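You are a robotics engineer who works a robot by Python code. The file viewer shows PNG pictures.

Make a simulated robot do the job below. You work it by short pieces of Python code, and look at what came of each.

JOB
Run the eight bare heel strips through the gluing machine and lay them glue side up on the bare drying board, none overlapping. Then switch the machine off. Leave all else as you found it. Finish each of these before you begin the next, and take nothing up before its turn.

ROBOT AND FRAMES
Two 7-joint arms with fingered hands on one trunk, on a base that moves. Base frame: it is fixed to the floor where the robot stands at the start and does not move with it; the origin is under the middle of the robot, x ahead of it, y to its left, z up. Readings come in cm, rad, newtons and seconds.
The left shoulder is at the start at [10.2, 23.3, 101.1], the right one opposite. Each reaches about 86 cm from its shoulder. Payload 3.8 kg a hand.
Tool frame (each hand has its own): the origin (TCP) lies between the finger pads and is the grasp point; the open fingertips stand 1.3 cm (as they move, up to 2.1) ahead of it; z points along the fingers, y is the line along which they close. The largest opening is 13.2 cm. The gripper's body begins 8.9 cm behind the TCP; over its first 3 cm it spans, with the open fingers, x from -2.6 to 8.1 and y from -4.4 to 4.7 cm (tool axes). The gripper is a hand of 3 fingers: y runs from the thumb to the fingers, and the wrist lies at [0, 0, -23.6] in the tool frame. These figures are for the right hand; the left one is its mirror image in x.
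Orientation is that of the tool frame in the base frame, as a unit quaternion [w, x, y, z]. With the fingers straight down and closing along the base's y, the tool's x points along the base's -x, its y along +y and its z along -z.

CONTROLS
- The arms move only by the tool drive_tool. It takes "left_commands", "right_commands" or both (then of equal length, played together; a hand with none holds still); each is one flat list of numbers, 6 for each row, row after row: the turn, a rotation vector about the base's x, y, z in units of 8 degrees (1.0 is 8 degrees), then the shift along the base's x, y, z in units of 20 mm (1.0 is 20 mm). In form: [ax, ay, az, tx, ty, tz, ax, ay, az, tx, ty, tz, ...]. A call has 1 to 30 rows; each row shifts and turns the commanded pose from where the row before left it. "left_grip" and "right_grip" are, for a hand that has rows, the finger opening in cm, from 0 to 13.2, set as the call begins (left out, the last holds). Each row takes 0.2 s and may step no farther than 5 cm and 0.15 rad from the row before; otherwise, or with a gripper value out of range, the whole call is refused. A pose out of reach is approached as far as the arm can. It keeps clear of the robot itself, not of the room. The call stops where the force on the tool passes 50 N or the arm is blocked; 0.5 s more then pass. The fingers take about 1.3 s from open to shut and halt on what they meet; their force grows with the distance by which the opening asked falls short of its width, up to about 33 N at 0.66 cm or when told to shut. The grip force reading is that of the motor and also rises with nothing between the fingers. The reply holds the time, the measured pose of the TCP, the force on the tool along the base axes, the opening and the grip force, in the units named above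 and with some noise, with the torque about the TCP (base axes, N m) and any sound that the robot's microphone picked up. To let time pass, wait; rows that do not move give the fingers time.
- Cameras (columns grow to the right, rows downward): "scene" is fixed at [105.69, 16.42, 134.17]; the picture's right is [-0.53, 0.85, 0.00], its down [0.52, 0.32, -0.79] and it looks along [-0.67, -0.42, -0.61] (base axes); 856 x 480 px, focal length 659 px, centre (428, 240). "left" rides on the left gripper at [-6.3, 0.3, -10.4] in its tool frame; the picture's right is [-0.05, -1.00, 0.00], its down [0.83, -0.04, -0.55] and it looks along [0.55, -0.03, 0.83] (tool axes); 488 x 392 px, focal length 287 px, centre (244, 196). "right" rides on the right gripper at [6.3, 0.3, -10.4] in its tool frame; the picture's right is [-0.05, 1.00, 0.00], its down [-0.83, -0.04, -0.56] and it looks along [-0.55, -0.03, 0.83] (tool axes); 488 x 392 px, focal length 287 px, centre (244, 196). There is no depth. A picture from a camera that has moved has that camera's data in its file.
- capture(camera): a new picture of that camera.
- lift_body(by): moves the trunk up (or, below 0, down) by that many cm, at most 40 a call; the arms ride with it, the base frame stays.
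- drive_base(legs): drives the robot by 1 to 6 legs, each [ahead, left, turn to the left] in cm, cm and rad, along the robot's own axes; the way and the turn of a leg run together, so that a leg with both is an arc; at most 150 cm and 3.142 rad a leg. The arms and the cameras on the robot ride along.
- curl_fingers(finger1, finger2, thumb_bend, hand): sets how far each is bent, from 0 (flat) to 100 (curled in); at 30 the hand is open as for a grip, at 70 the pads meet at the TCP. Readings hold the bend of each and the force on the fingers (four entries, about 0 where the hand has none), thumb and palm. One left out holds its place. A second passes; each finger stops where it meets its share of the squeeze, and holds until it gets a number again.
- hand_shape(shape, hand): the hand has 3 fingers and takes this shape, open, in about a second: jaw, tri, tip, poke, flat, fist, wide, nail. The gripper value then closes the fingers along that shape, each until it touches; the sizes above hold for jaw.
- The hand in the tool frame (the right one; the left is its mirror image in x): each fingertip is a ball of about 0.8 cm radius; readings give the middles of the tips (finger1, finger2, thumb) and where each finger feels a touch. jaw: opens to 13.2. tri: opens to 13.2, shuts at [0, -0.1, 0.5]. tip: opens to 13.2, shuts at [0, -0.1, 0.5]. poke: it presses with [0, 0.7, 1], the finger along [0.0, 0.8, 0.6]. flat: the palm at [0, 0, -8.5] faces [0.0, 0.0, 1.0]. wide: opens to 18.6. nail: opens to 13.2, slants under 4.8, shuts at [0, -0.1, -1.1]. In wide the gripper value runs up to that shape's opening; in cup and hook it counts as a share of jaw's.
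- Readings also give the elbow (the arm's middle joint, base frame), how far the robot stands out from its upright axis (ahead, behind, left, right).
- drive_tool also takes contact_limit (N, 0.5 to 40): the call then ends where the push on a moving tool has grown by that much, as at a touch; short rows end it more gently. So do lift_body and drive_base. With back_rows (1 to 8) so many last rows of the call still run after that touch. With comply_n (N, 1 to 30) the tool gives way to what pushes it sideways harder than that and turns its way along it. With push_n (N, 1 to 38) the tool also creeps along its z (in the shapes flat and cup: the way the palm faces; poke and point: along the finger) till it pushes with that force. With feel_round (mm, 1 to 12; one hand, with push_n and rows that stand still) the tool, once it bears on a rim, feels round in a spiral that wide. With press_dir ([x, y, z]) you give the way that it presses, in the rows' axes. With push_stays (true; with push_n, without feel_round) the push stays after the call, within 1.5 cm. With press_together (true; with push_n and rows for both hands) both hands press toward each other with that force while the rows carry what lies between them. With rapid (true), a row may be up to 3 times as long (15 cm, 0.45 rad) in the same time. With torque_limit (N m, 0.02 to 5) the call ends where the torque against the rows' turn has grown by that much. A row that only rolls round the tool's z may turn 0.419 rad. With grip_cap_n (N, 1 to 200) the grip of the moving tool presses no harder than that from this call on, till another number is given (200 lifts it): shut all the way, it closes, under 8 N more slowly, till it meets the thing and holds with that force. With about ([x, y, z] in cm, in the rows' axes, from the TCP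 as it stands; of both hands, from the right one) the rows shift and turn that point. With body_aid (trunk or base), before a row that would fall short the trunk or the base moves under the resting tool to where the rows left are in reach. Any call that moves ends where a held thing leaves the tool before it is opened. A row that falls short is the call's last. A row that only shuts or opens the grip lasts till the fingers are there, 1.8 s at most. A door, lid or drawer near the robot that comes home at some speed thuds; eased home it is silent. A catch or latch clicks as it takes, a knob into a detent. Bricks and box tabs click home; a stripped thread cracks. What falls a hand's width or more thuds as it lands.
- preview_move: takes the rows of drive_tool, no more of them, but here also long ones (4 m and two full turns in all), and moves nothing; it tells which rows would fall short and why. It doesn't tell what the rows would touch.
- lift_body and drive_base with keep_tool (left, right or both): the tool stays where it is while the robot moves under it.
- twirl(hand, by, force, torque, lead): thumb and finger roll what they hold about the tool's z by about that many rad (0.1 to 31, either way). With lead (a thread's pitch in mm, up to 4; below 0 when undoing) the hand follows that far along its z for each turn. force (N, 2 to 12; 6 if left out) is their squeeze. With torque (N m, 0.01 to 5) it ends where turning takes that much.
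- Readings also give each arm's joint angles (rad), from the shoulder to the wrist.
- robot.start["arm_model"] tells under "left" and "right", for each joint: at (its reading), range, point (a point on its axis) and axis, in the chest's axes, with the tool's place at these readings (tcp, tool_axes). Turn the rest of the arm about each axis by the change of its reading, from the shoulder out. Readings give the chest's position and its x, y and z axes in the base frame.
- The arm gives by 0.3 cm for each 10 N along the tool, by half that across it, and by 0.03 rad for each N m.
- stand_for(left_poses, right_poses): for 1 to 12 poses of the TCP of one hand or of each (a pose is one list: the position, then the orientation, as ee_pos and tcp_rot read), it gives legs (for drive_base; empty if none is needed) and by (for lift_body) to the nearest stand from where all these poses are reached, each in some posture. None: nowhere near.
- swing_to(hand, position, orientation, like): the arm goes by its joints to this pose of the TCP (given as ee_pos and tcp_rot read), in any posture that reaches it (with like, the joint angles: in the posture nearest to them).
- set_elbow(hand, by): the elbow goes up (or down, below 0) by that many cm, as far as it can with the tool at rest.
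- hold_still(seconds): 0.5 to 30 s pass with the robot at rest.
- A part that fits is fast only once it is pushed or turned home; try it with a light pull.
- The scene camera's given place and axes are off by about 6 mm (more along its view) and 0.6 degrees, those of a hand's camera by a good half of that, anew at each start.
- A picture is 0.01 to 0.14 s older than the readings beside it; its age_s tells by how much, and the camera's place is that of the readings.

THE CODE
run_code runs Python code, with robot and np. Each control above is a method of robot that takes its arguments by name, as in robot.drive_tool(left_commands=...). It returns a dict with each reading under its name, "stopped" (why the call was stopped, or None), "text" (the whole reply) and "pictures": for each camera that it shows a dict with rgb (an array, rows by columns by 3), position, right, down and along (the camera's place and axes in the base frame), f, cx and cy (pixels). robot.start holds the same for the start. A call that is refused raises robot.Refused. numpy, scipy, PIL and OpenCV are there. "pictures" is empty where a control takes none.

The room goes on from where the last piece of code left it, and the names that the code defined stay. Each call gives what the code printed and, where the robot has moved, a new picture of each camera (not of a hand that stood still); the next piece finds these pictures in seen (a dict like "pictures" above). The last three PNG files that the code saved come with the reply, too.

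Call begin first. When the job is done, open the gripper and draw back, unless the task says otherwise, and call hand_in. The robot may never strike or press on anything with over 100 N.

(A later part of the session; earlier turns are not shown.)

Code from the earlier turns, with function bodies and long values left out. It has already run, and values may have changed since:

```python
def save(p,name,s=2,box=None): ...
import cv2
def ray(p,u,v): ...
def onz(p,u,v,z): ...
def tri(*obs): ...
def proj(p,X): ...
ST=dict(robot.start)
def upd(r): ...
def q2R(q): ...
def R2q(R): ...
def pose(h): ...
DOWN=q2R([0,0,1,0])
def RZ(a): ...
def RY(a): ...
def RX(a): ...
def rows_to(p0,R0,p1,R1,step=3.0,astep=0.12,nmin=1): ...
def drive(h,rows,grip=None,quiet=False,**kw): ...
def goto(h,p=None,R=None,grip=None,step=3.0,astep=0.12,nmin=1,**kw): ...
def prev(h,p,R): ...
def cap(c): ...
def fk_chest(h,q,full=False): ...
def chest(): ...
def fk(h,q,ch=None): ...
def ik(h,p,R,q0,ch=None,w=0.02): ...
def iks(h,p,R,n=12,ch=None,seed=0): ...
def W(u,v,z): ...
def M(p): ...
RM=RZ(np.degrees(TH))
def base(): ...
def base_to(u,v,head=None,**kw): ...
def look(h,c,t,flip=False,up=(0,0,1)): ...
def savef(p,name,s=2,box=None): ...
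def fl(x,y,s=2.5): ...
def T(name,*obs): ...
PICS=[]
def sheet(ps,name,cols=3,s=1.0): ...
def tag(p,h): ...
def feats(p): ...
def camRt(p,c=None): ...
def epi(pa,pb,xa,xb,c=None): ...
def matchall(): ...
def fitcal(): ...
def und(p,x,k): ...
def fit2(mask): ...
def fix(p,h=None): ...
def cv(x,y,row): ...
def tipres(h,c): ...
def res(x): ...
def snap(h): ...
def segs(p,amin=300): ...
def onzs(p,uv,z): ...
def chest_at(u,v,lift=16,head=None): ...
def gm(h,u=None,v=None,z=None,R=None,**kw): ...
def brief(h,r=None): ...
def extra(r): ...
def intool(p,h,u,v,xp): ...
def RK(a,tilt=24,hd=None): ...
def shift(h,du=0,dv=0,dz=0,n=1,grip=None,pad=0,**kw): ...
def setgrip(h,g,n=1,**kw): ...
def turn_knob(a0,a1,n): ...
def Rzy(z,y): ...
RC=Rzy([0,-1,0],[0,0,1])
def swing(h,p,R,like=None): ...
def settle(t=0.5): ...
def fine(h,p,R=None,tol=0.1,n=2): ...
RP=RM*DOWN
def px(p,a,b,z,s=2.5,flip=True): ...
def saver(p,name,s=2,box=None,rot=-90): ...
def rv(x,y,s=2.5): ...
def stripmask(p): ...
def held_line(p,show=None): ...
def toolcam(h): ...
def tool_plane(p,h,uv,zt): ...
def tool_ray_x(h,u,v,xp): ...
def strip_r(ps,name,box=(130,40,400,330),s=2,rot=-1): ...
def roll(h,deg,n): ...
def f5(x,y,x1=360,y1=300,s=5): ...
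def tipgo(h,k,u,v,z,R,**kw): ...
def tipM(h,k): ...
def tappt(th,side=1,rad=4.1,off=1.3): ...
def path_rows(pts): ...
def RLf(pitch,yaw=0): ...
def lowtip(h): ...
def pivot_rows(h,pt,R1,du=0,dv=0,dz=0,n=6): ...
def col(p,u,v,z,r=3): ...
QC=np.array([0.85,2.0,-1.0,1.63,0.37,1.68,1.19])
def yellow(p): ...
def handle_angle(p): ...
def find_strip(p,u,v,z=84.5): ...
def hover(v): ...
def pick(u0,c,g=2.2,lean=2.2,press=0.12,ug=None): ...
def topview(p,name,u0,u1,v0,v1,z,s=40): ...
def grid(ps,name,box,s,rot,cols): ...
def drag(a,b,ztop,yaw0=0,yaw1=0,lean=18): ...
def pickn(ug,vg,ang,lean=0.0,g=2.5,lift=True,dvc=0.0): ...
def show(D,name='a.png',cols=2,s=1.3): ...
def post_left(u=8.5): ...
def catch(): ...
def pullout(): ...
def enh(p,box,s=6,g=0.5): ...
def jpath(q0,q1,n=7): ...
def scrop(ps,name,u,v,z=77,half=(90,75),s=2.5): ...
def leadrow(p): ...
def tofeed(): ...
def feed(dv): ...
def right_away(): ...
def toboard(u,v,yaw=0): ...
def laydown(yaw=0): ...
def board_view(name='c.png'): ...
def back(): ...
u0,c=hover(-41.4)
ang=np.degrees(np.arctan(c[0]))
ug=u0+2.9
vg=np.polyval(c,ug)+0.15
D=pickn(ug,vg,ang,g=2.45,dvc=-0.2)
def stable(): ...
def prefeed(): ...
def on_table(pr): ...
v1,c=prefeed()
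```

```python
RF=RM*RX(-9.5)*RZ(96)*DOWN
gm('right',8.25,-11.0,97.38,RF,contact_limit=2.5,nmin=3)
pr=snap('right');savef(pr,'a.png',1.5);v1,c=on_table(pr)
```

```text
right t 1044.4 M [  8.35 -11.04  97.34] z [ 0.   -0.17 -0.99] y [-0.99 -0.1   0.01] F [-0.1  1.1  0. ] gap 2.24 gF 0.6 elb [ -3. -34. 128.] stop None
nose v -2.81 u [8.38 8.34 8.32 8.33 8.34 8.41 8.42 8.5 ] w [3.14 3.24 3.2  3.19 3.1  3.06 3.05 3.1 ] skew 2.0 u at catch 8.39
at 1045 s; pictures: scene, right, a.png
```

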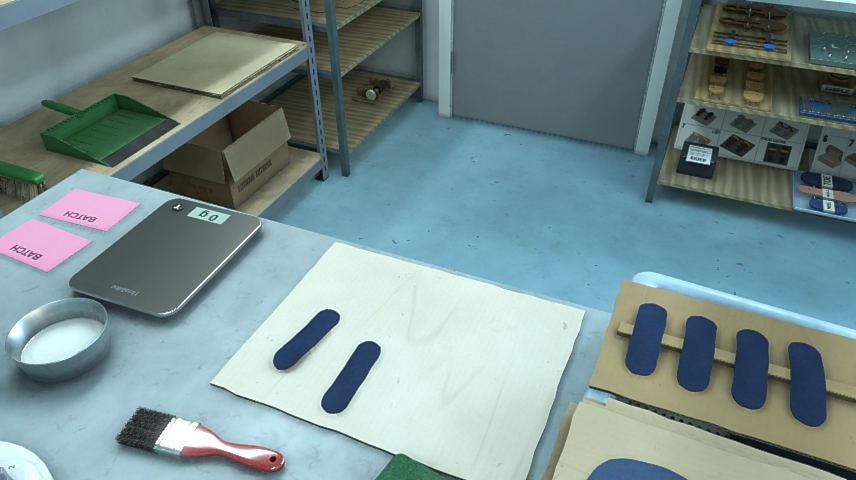

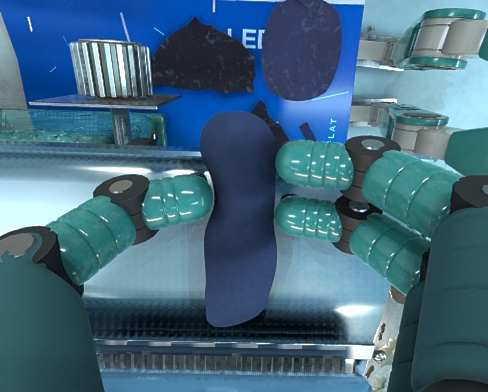

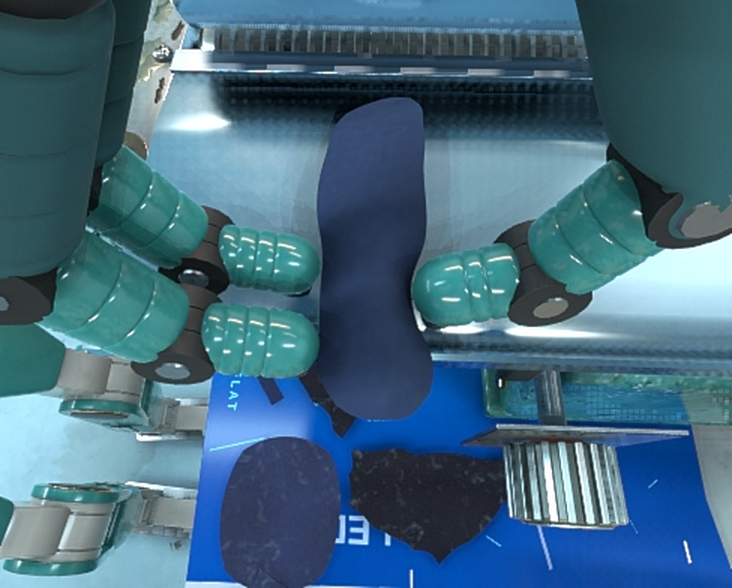

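```python
feed(4.8)
drive('right',[[0]*6]*2,grip=3.8,quiet=True,grip_cap_n=200)
```

```text
>> stopped in row 5 (right hand): the held thing left the tool; the commanded pose is now the measured one
right t 1048.4 M [ 8.2  -6.21 97.36] z [ 0.   -0.17 -0.99] y [-1.   -0.1   0.01] F [-0.9  0.6  0.5] gap 2.36 gF 0.1 elb [ -3. -29. 127.] stop stopped in row 5 (right hand): the held thing left the tool; the commanded pose is now the measured one
at 1052 s; pictures: scene, right, a.png, b.png
```

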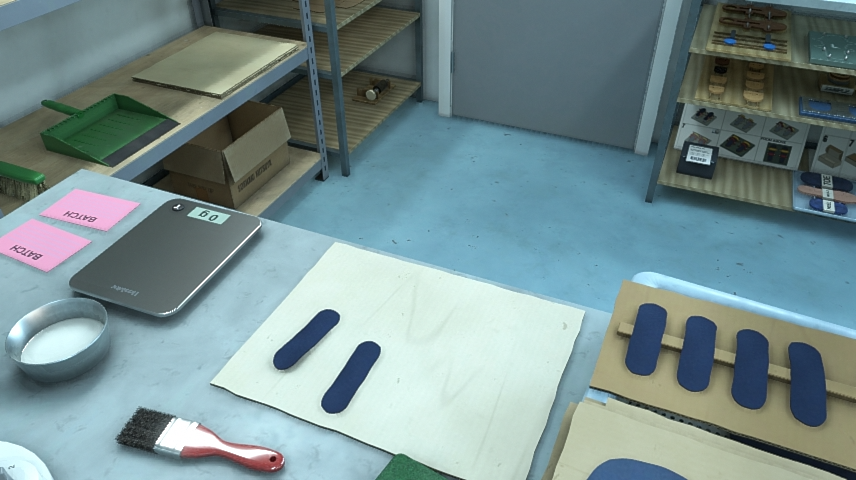

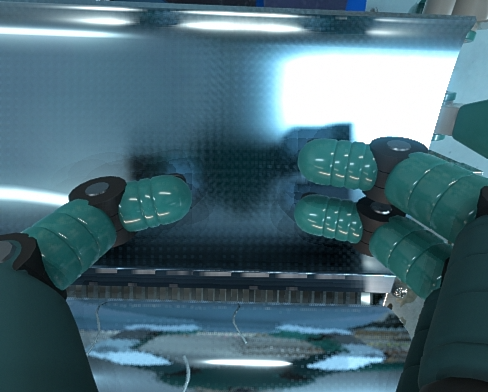

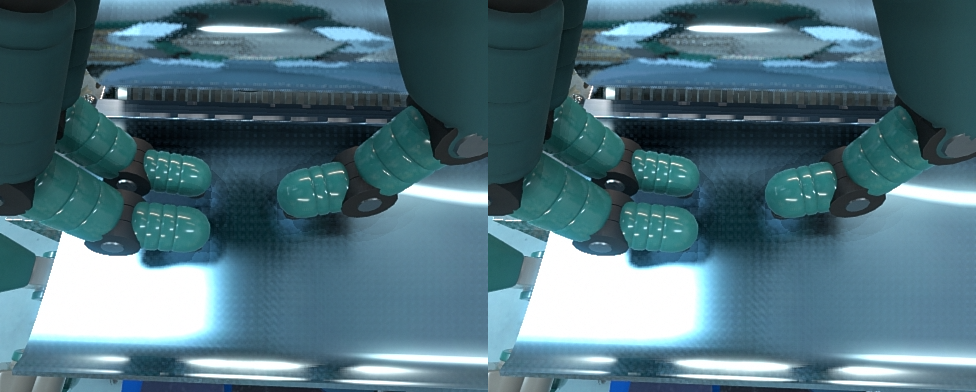

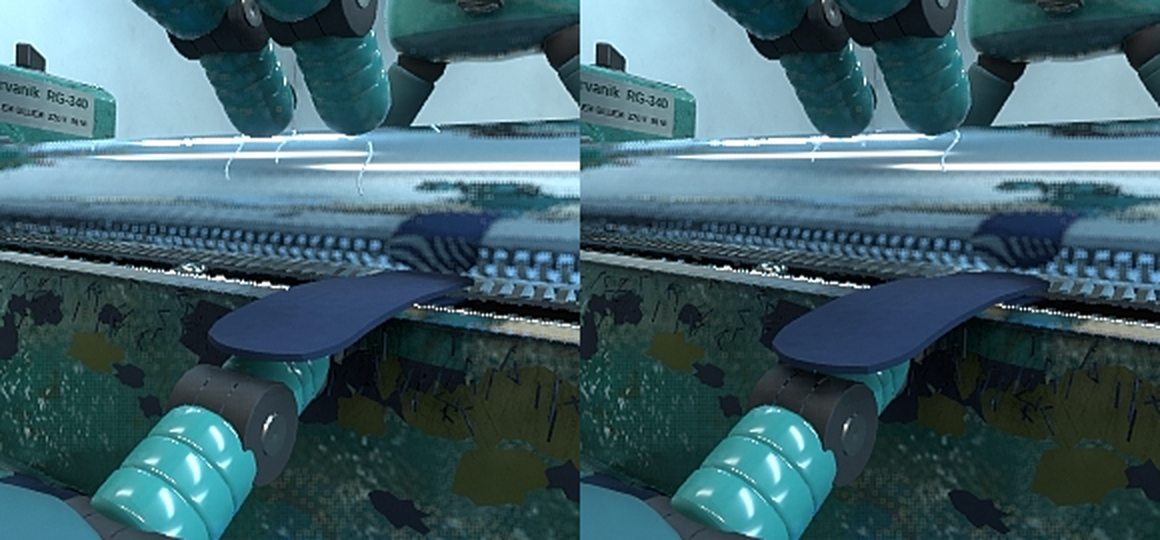

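```python
def take():
    G=catch()
    right_away()
    pullout();G.append(snap('left'))
    roll('left',180,14);G.append(snap('left'));print(ST['left_joint angles'])
    strip_r(G,'c.png',box=(160,40,350,300),s=1.2)
    n=int(stripmask(G[-1])[90:260,215:290].sum());print('strip px',n)
    return n
n=take()
assert n>300
sc,p=toboard(20,-84.3,0)
```

```text
left t 1058.1 M [ 8.52 10.69 97.22] z [ 0. -1. -0.] y [-0. -0.  1.] F [-0.2  0.2  0. ] gap 0.0 gF 5.3 elb [-18.  39. 110.] stop None
[0.0, 0.1, 0.1, 0.0, 0.0, 0.1]
right t 1064.5 M [ -3.98 -33.93 114.05] z [-0.  0. -1.] y [-0.  1.  0.] F [0.8 0.3 0.1] gap 3.59 gF 0.0 elb [-20. -59. 137.] stop None
left t 1072.1 M [  8.11  14.13 112.07] z [-0.   -1.   -0.01] y [ 0.    0.01 -1.  ] F [ 0.7 -0.8 -0.2] gap 0.0 gF 5.2 elb [-21.  41. 108.] stop None
[0.67, 1.257, -0.25, 1.491, -0.323, 1.379, -1.408]
strip px 854
base [ -43.47 -101.29    0.  ] 0.13 stop None t 1080.8
left t 1085.6 M [ 20.9  -84.18  86.17] z [ 0.74  0.   -0.67] y [-0.67 -0.   -0.74] F [1.1 0.1 1. ] gap 0.0 gF 4.5 elb [ -9. -68. 124.] stop None
[1.92, 0.808, -2.22, 1.693, 0.501, -0.75, -1.019]
at 1087 s; pictures: scene, right, left, c.png, a.png, b.png
```

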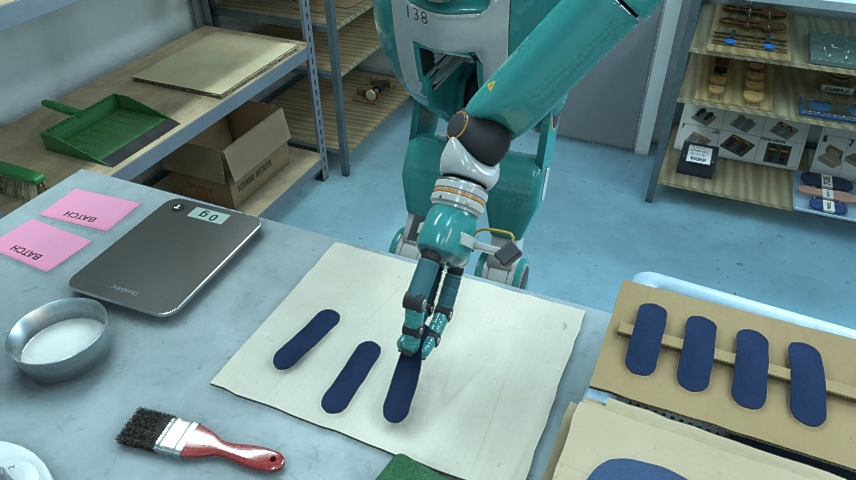

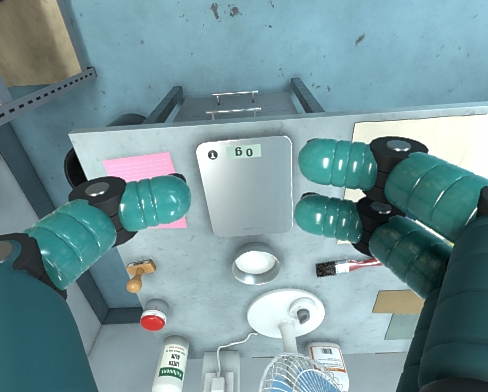

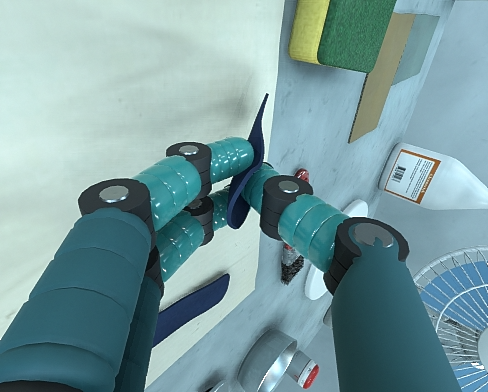

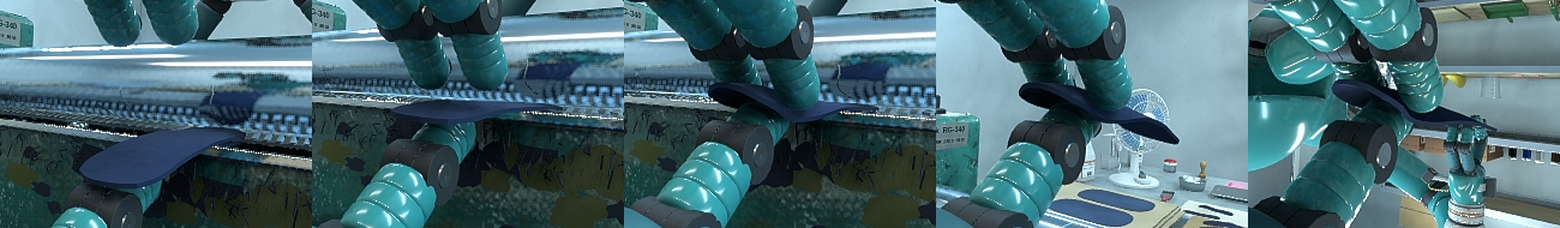

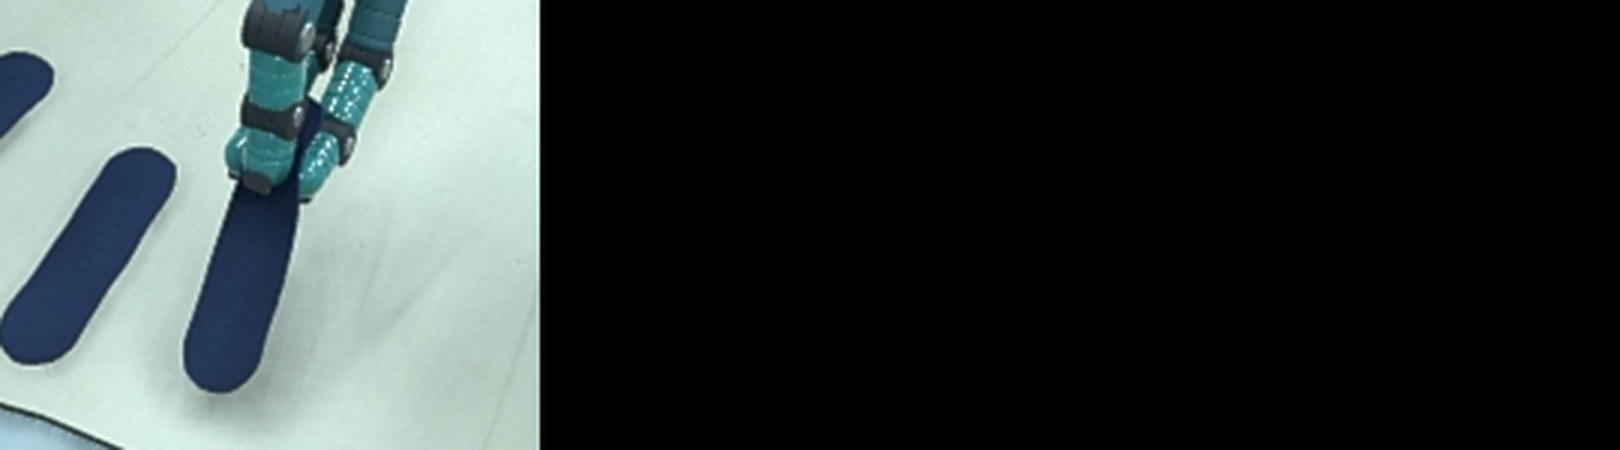

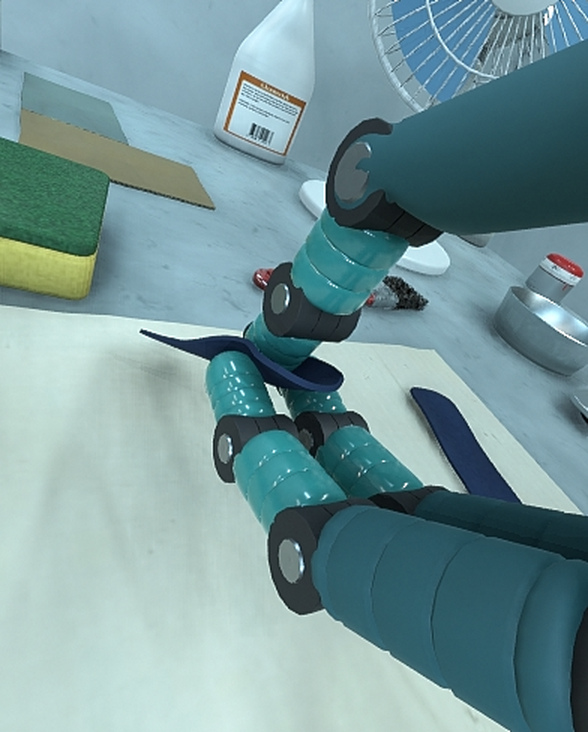

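```python
def laydown(yaw=0):
    m=M(pose('left')[0]);u,v=m[0],m[1]
    shift('left',dz=-2.0,du=-0.3,n=3,quiet=True)
    z=M(pose('left')[0])[2]
    shift('left',dz=78.35-z,du=-0.6,n=6,contact_limit=3)
    S=[cap('scene')]
    shift('left',dz=0.9,du=0.6,grip=2.5,pad=2,grip_cap_n=200,quiet=True);S.append(cap('scene'))
    drive('left',pivot_rows('left',lowtip('left'),RLf(82,yaw),du=0.0,dz=0.1,n=8),quiet=True);S.append(cap('scene'))
    print([tipM('left',k) for k in range(3)])
    shift('left',du=-0.4,dz=0.2,n=2,pad=1,grip=5,quiet=True);S.append(cap('scene'))
    shift('left',du=-0.6,dz=0.35,n=2,pad=1,grip=7.5);S.append(cap('scene'))
    scrop(S,'a.png',u,v);p=snap('left')
    return S
shift('left',du=-0.4,quiet=True)
S=laydown(0)
```

```text
left t 1092.4 M [ 19.23 -84.16  78.5 ] z [ 0.75 -0.   -0.66] y [-0.66  0.   -0.75] F [-0.5 -0.6  0.7] gap 0.0 gF 4.6 elb [ -8. -68. 118.] stop None
[array([ 18.48, -83.03,  77.58]), array([ 18.54, -85.45,  77.54]), array([ 22.75, -84.24,  78.25])]
left t 1097.8 M [ 19.71 -84.33  78.91] z [ 0.14 -0.   -0.99] y [-0.99 -0.   -0.14] F [ 0.3 -0.2 -0.3] gap 7.53 gF 0.0 elb [ -7. -72. 116.] stop None
at 1098 s; pictures: scene, left, a.png
```

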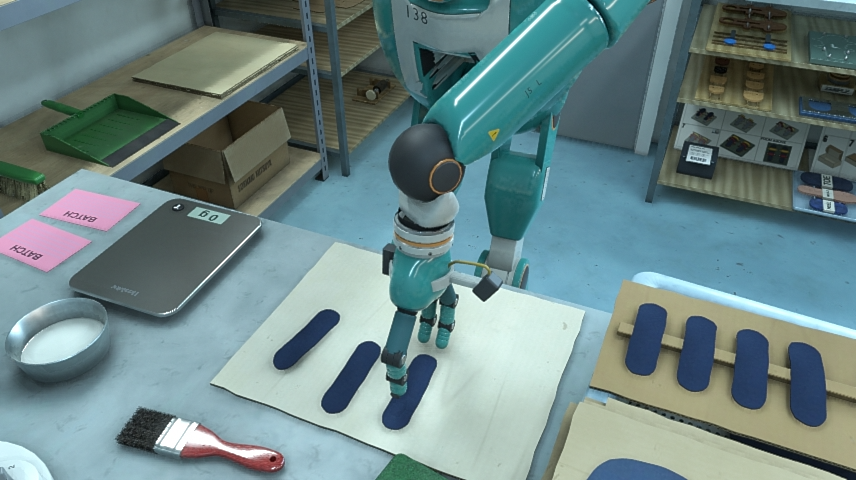

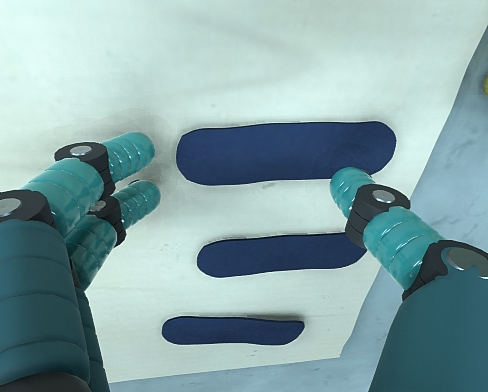

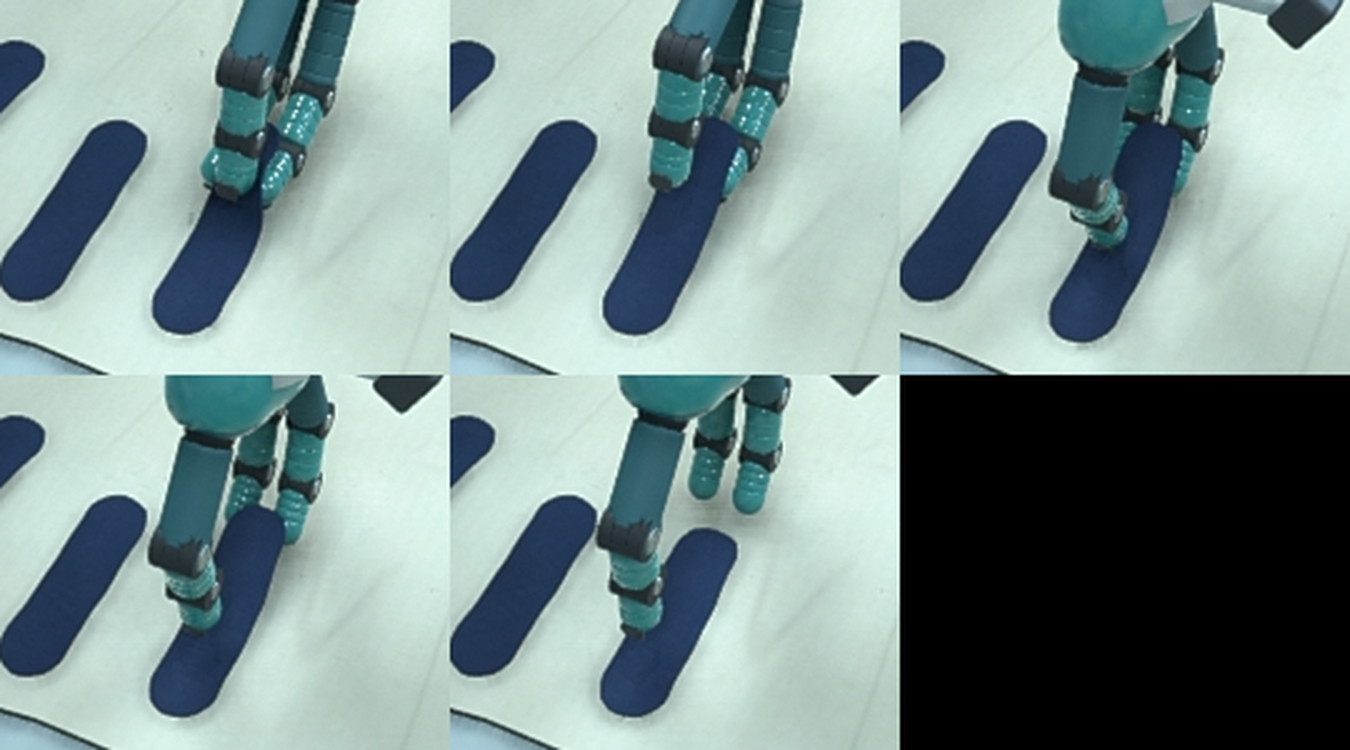

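```python
back()
def pick_at(v,dvc=-0.2,off=0.15):
    gm('right',8.3,v,93,RP,grip=3.8,quiet=True)
    u0,c=hover(v);topview(PICS[-1],'b.png',2,21,v-11,v+11,84.5,s=30)
    ang=np.degrees(np.arctan(c[0]));ug=u0+2.9;vg=np.polyval(c,ug)+off
    print(ug,vg,ang)
    assert abs(ang)<20 and 7.8<ug<9.2
    D=pickn(ug,vg,ang,g=2.45,dvc=dvc)
    show(D,cols=3,s=1.0);print(leadrow(D[-1]))
pick_at(-46.4)
```

```text
left t 1108.3 M [  1.88 -67.91 112.94] z [ 0. -1. -0.] y [ 0. -0.  1.] F [ 0.5 -0.3 -0.6] gap 3.89 gF 0.0 elb [-27. -48. 119.] stop None
   q [1.066, 1.569, -1.056, 1.288, 0.154, 1.58, 1.356]
base [-36.05 -12.47   0.  ] 0.119 stop None t 1116.7
on board: u 15.0..25.8 v -100.1..-96.3
on board: u 17.7..28.7 v -91.8..-88.8
on board: u 17.0..27.9 v -84.9..-81.8
strip u 6.01 16.64 v@8.3 -46.59 ang 1.7 w 2.81 2.89
8.90972012146168 -46.422617673765096 1.70523367309563
right t 1124.5 M [  8.95 -46.39  85.85] z [-0.  0. -1.] y [-0.03  1.    0.  ] F [-0.6  0.8 -1.3] gap 3.77 gF 0.0 elb [-12. -61. 125.] stop None
   >> stopped in row 9 (right hand): the force on the tool changed by as much as was asked; the commanded pose now lies on the row's line, as far along as the tool got
right t 1128.0 M [  8.76 -46.42  83.77] z [-0.  0. -1.] y [-0.03  1.    0.  ] F [-0.3 -0.6 -0.5] gap 3.77 gF 0.0 elb [-12. -60. 124.] stop stopped in row 9 (right hand): the force on the tool changed by as much as was asked; the commanded pose now lies on the row's line, as far along as the tool got
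right t 1128.6 M [  8.77 -46.42  83.77] z [-0.  0. -1.] y [-0.03  1.    0.  ] F [-0.7 -1.  -0.3] gap 3.81 gF 0.0 elb [-12. -60. 124.] stop None
[0.1, 0.0, 0.0, 0.0, 0.0, 0.0] [array([  7.5 , -43.78,  84.82]), array([  9.85, -43.69,  84.93]), array([  8.87, -49.24,  84.93])]
right t 1130.0 M [  8.7  -46.64  83.7 ] z [-0.  0. -1.] y [-0.03  1.    0.  ] F [-0.4  0.1  0. ] gap 2.44 gF 3.1 elb [-12. -60. 124.] stop None
[0.0, 0.0, 0.1, 0.0, 0.1, 0.0] [array([  7.44, -44.88,  84.95]), array([  9.79, -44.84,  84.89]), array([  8.71, -48.88,  84.94])]
right t 1131.8 M [  8.65 -46.67  86.66] z [-0.  0. -1.] y [-0.03  1.    0.  ] F [-1.2  0.4 -0.1] gap 2.04 gF 0.1 elb [-13. -61. 125.] stop None
((np.float64(237.7), 296), (np.float64(228.3), 119))
at 1133 s; pictures: scene, right, left, c.png, b.png, a.png
```

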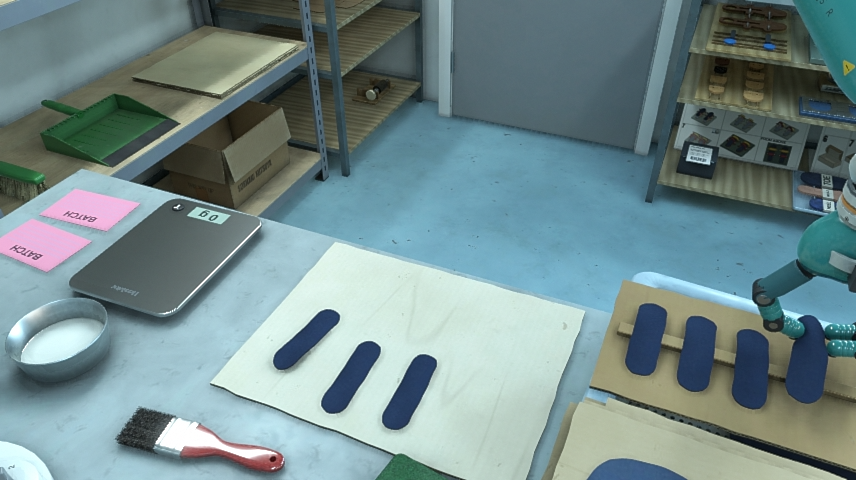

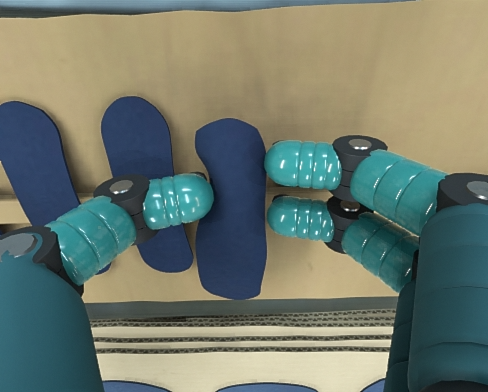

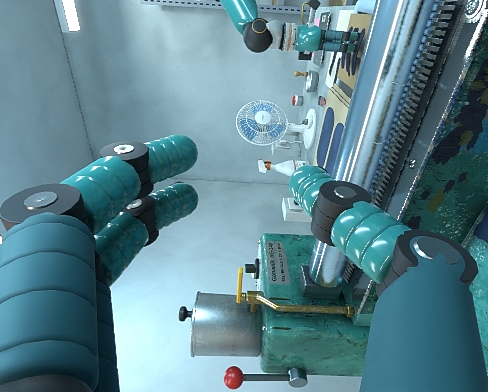

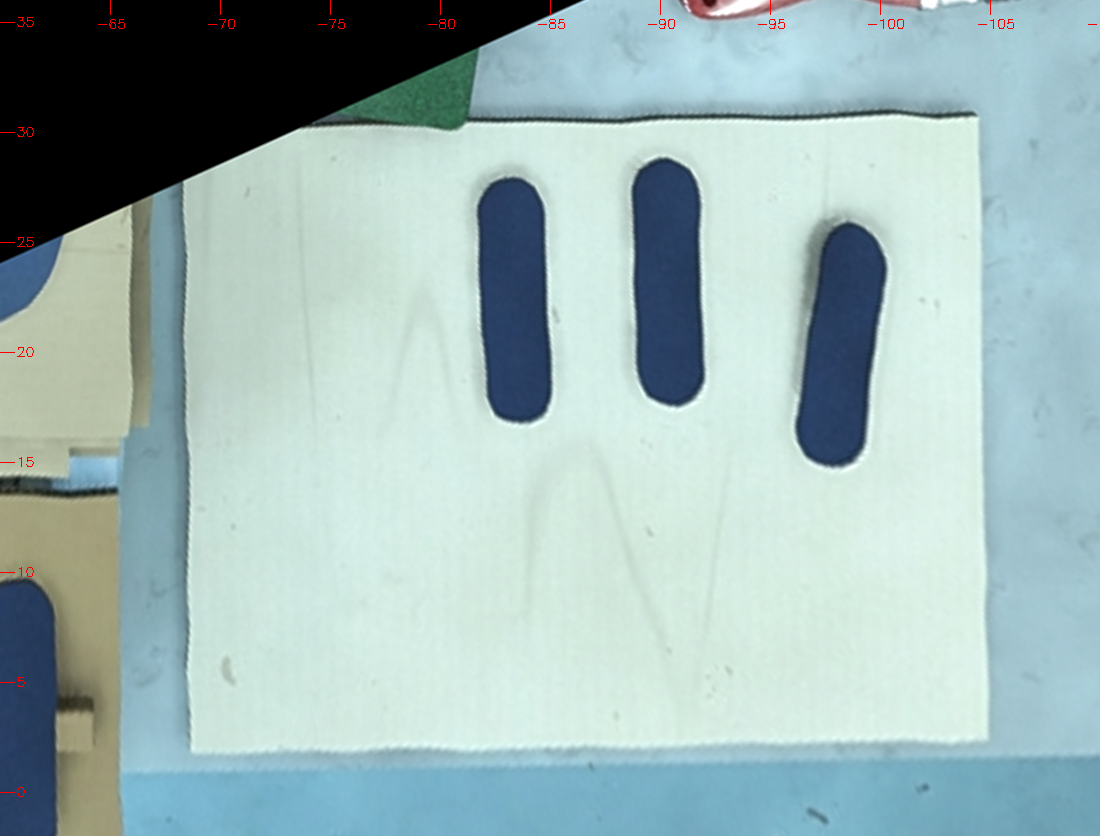

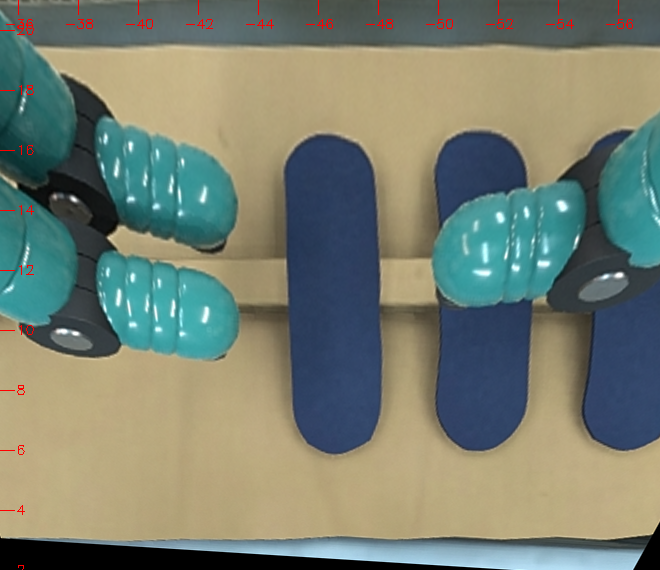

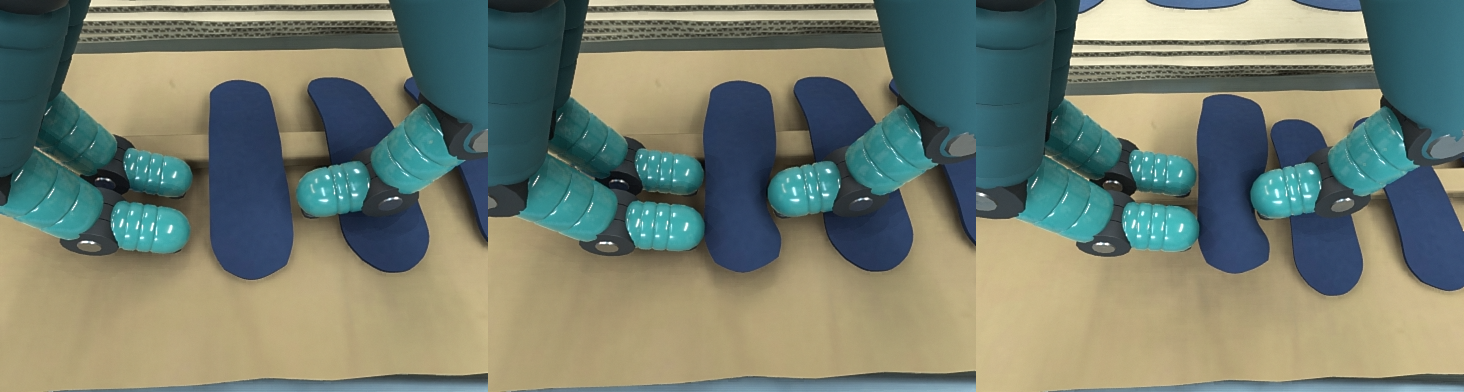

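```python
assert stable()
v1,c=prefeed()
```

```text
lead ((np.float64(236.4), 294), (np.float64(224.8), 122)) ((np.float64(228.0), 298), (np.float64(226.1), 122)) 1.2
((np.float64(222.6), 313), (np.float64(258.5), 100))
left t 1146.8 M [ 8.44 10.87 98.59] z [ 0. -1.  0.] y [-0.  0.  1.] F [ 0.5 -0.1 -0.1] gap 3.89 gF 0.1 elb [-17.  40. 112.] stop None
right t 1150.3 M [  8.09 -11.36  97.19] z [-0.   -0.09 -1.  ] y [-1. -0.  0.] F [ 0.2  0.5 -0.2] gap 1.2 gF 1.3 elb [ -1. -37. 129.] stop None
((np.float64(224.4), 315), (np.float64(260.2), 86))
nose v -3.16 u [8.92 8.92 8.97 9.01 9.07 9.14 9.23 9.27] w [2.84 3.08 3.24 3.29 3.3  3.31 3.27 3.22] skew 6.2 u at catch 9.09
at 1150 s; pictures: scene, right, left, a.png
```

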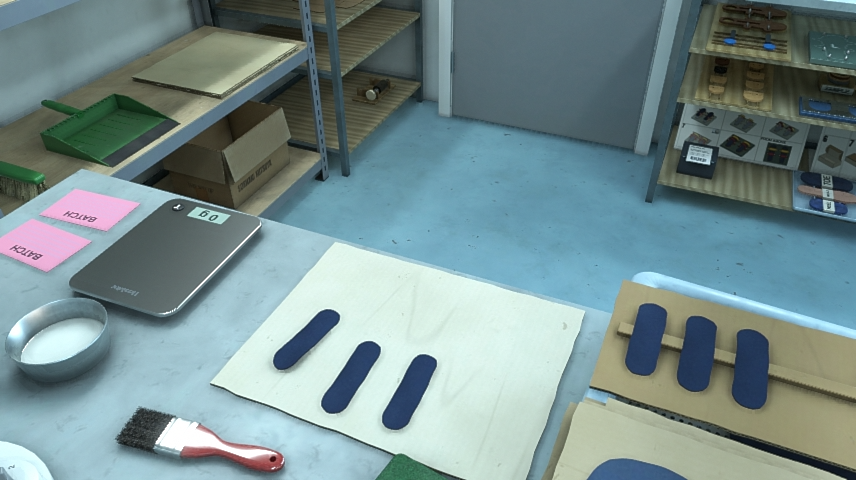

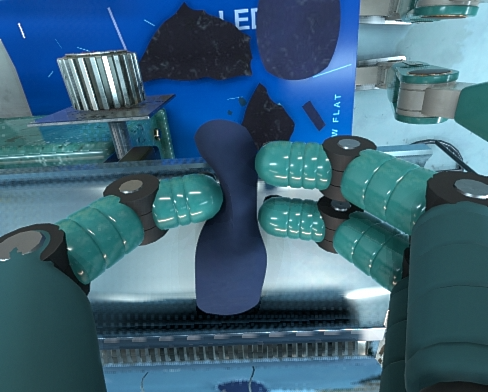

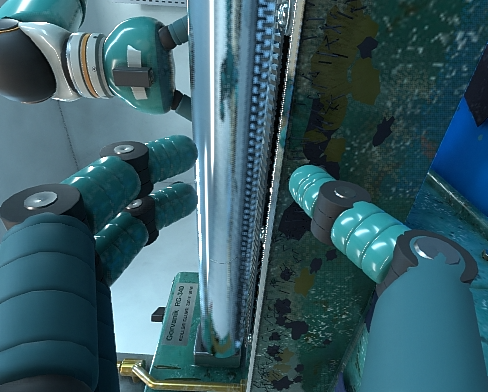

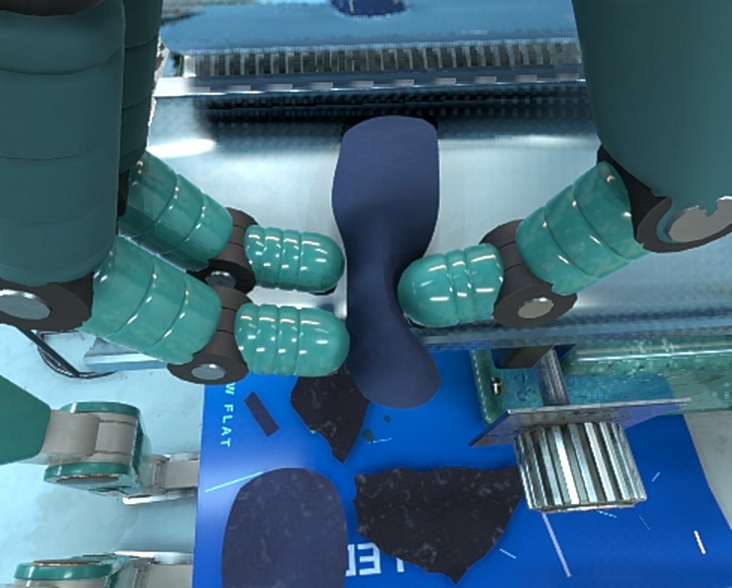

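```python
def align(c,v1,tilt=-7):
    P,R=pose('right');m=M(P)
    y=RM.inv().apply(R.apply([0,1,0]));cur=np.degrees(np.arctan2(-y[1],-y[0]))
    sk=np.degrees(np.arctan(c[0]));d=sk-1.0
    ucur=np.polyval(c,v1-3)-np.radians(d)*(v1-3-m[1])
    RF=RM*RX(tilt)*RZ(90+cur+d)*DOWN
    gm('right',m[0]+8.5-ucur,m[1],97.33,RF,contact_limit=2.5,nmin=3)
    pr=snap('right');savef(pr,'c.png',1.2);return on_table(pr)
def feed(dv):
    r=shift('right',dv=dv,n=5)
    r=drive('right',[[0]*6]*2,grip=3.8,quiet=True,grip_cap_n=200)
    F=[snap('right')];G=[snap('left')]
    settle(0.8)
    F.append(snap('right'));G.append(snap('left'))
    show(F,s=1.0);strip_r(G,'b.png',box=(130,40,400,330),s=2)
v1,c=align(c,v1)
assert abs(np.degrees(np.arctan(c[0])))<4 and abs(np.polyval(c,v1-3)-8.5)<0.4
feed(min(1.9-v1,-6.0-M(pose('right')[0])[1]))
```

```text
right t 1153.5 M [  7.98 -11.38  97.6 ] z [ 0.   -0.12 -0.99] y [-1.   -0.09  0.01] F [-0.1  0.1 -0.2] gap 1.2 gF 0.8 elb [ -1. -36. 128.] stop None
nose v -3.14 u [8.64 8.61 8.61 8.6  8.62 8.67 8.71 8.71] w [2.85 3.13 3.27 3.33 3.33 3.29 3.25 3.3 ] skew 1.6 u at catch 8.65
right t 1155.3 M [ 8.13 -6.33 97.56] z [ 0.   -0.12 -0.99] y [-1.   -0.09  0.01] F [-0.2  0.4 -0.9] gap 1.2 gF 1.0 elb [ -1. -31. 127.] stop None
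at 1158 s; pictures: scene, right, c.png, a.png, b.png
```

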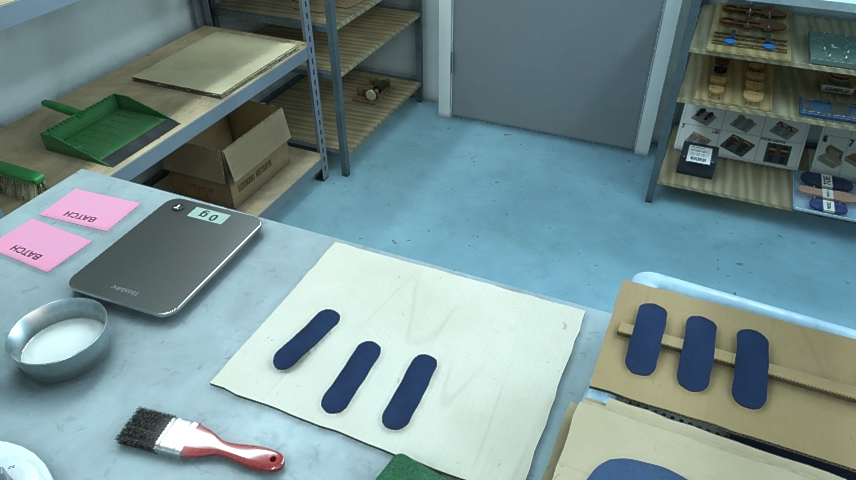

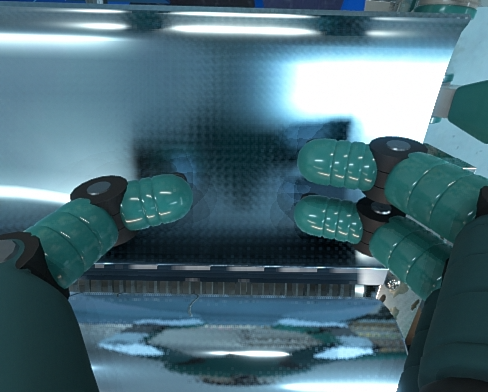

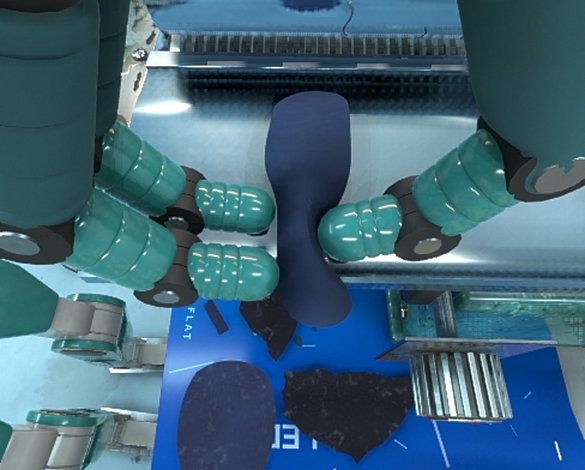

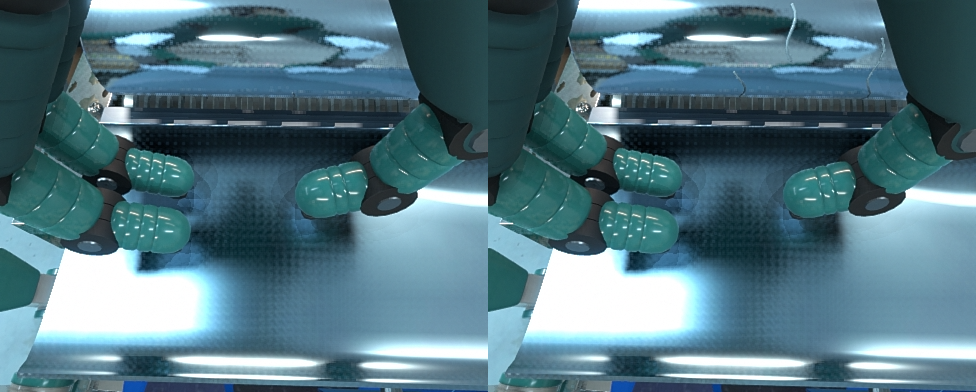

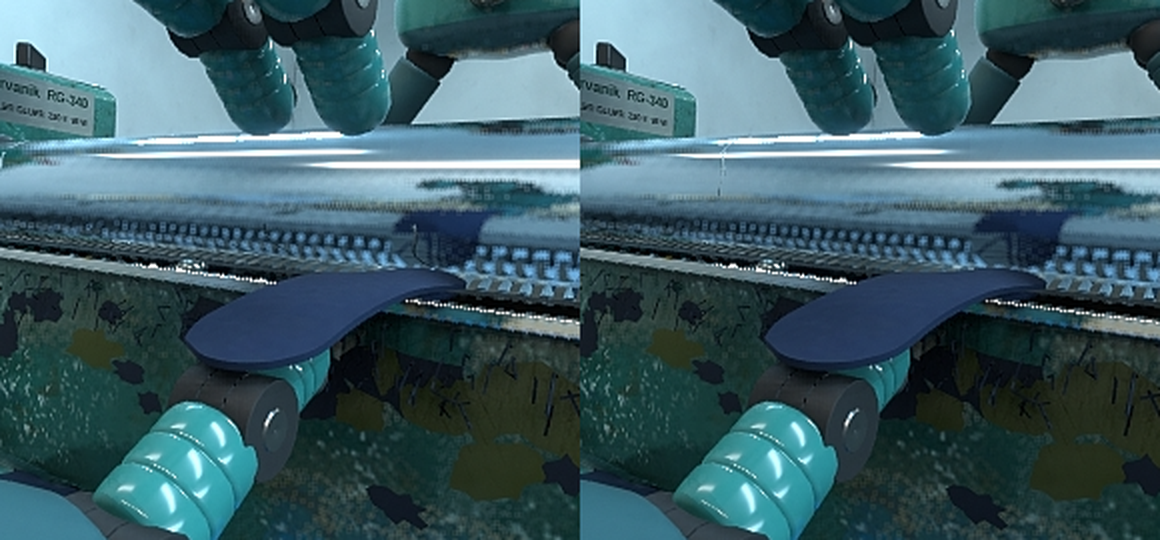

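```python
n=take()
assert n>300
sc,p=toboard(19.8,-77.8,0)
```

```text
left t 1164.1 M [ 8.48 10.83 97.26] z [ 0. -1.  0.] y [-0.  0.  1.] F [-0.5 -0.2  0.1] gap 0.0 gF 5.0 elb [-18.  40. 111.] stop None
[0.0, 0.1, 0.0, 0.0, 0.1, 0.1]
right t 1170.5 M [ -3.93 -34.16 113.97] z [-0.  0. -1.] y [0. 1. 0.] F [-0.   0.5 -0.2] gap 3.57 gF 0.0 elb [-19. -60. 137.] stop None
left t 1178.2 M [  8.04  14.06 112.21] z [ 0. -1.  0.] y [ 0. -0. -1.] F [-0.1  0.8  0.8] gap 0.0 gF 4.9 elb [-22.  42. 112.] stop None
[0.618, 1.403, -0.365, 1.548, -0.14, 1.337, -1.56]
strip px 1188
base [ -43.42 -100.6     0.  ] 0.125 stop None t 1187.1
left t 1192.3 M [ 20.37 -77.76  85.86] z [ 0.74  0.   -0.67] y [-0.67 -0.   -0.74] F [-0.8  0.3 -0.4] gap 0.0 gF 4.5 elb [-11. -63. 124.] stop None
[1.866, 0.948, -2.211, 1.714, 0.412, -0.686, -1.063]
at 1194 s; pictures: scene, right, left, c.png, a.png, b.png
```

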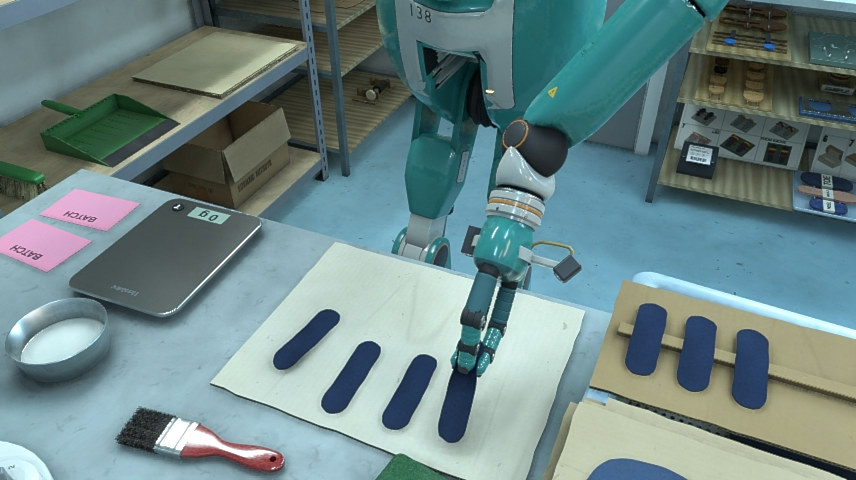

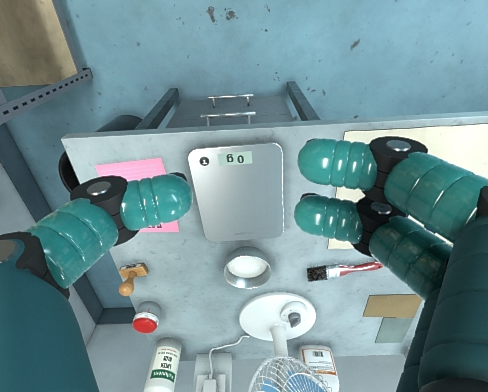

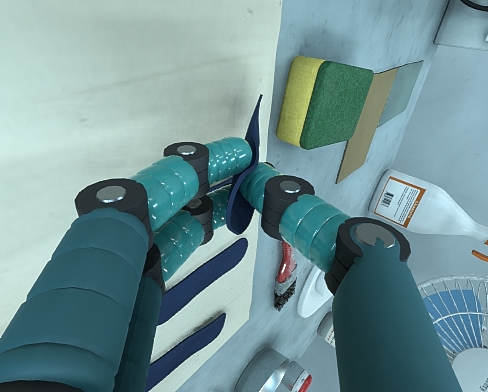

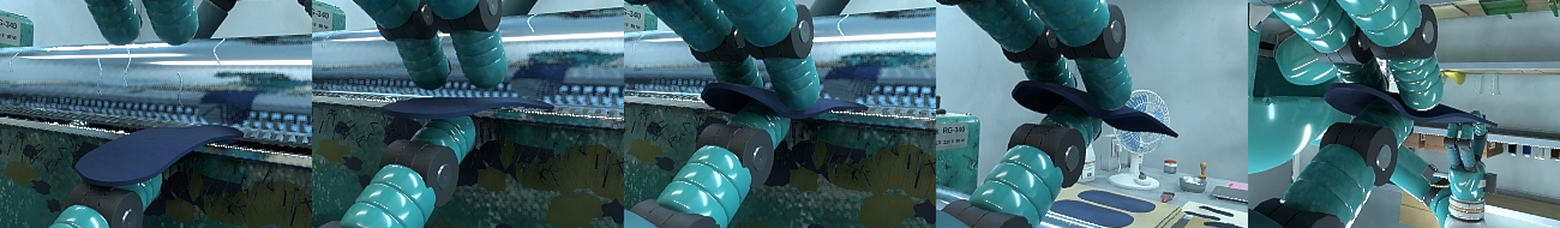

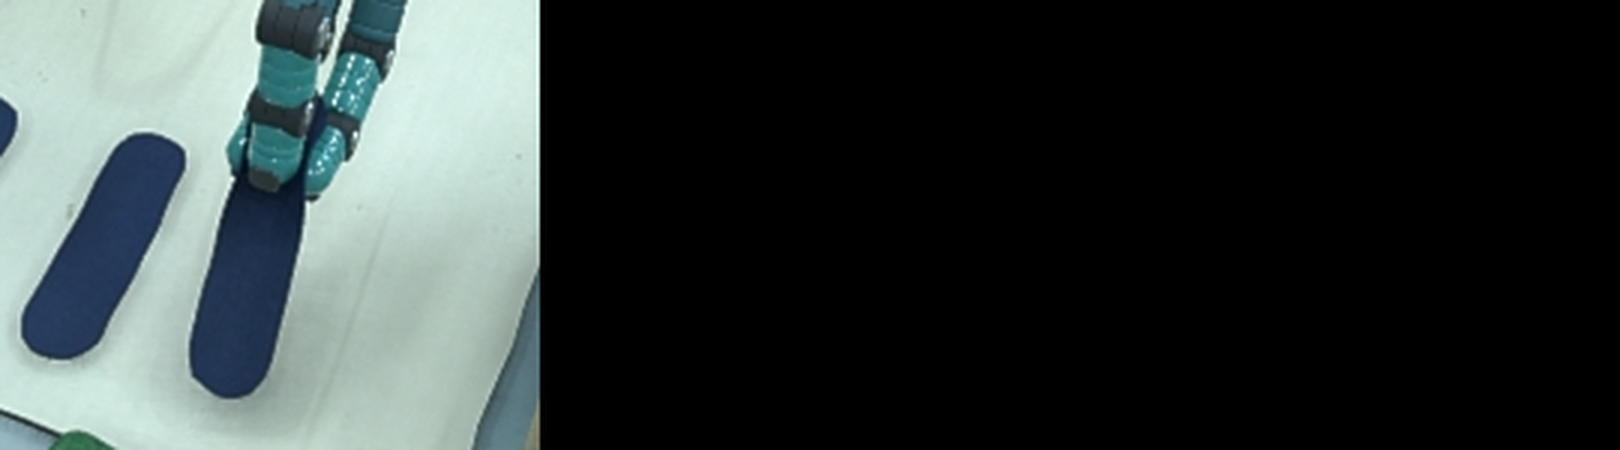

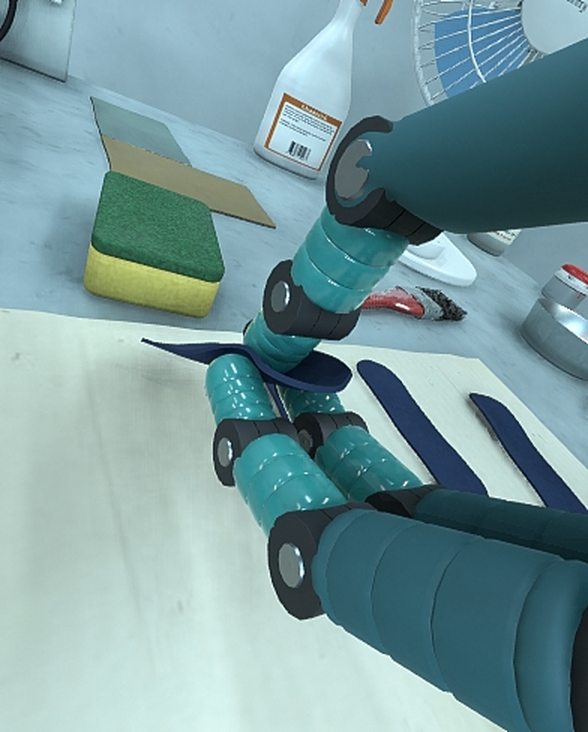

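```python
S=laydown(0)
```

```text
left t 1199.3 M [ 19.7  -77.86  78.47] z [ 0.74 -0.01 -0.67] y [-0.67 -0.   -0.74] F [-0.3 -0.6  0.7] gap 0.0 gF 5.2 elb [-10. -63. 117.] stop None
[array([ 19.18, -76.51,  77.61]), array([ 19.18, -79.  ,  77.51]), array([ 23.28, -77.7 ,  78.27])]
left t 1204.8 M [ 20.17 -77.66  78.83] z [ 0.14  0.01 -0.99] y [-0.99 -0.   -0.14] F [-0.3  0.3 -0.3] gap 7.52 gF 0.0 elb [ -8. -69. 116.] stop None
at 1206 s; pictures: scene, left, a.png
```

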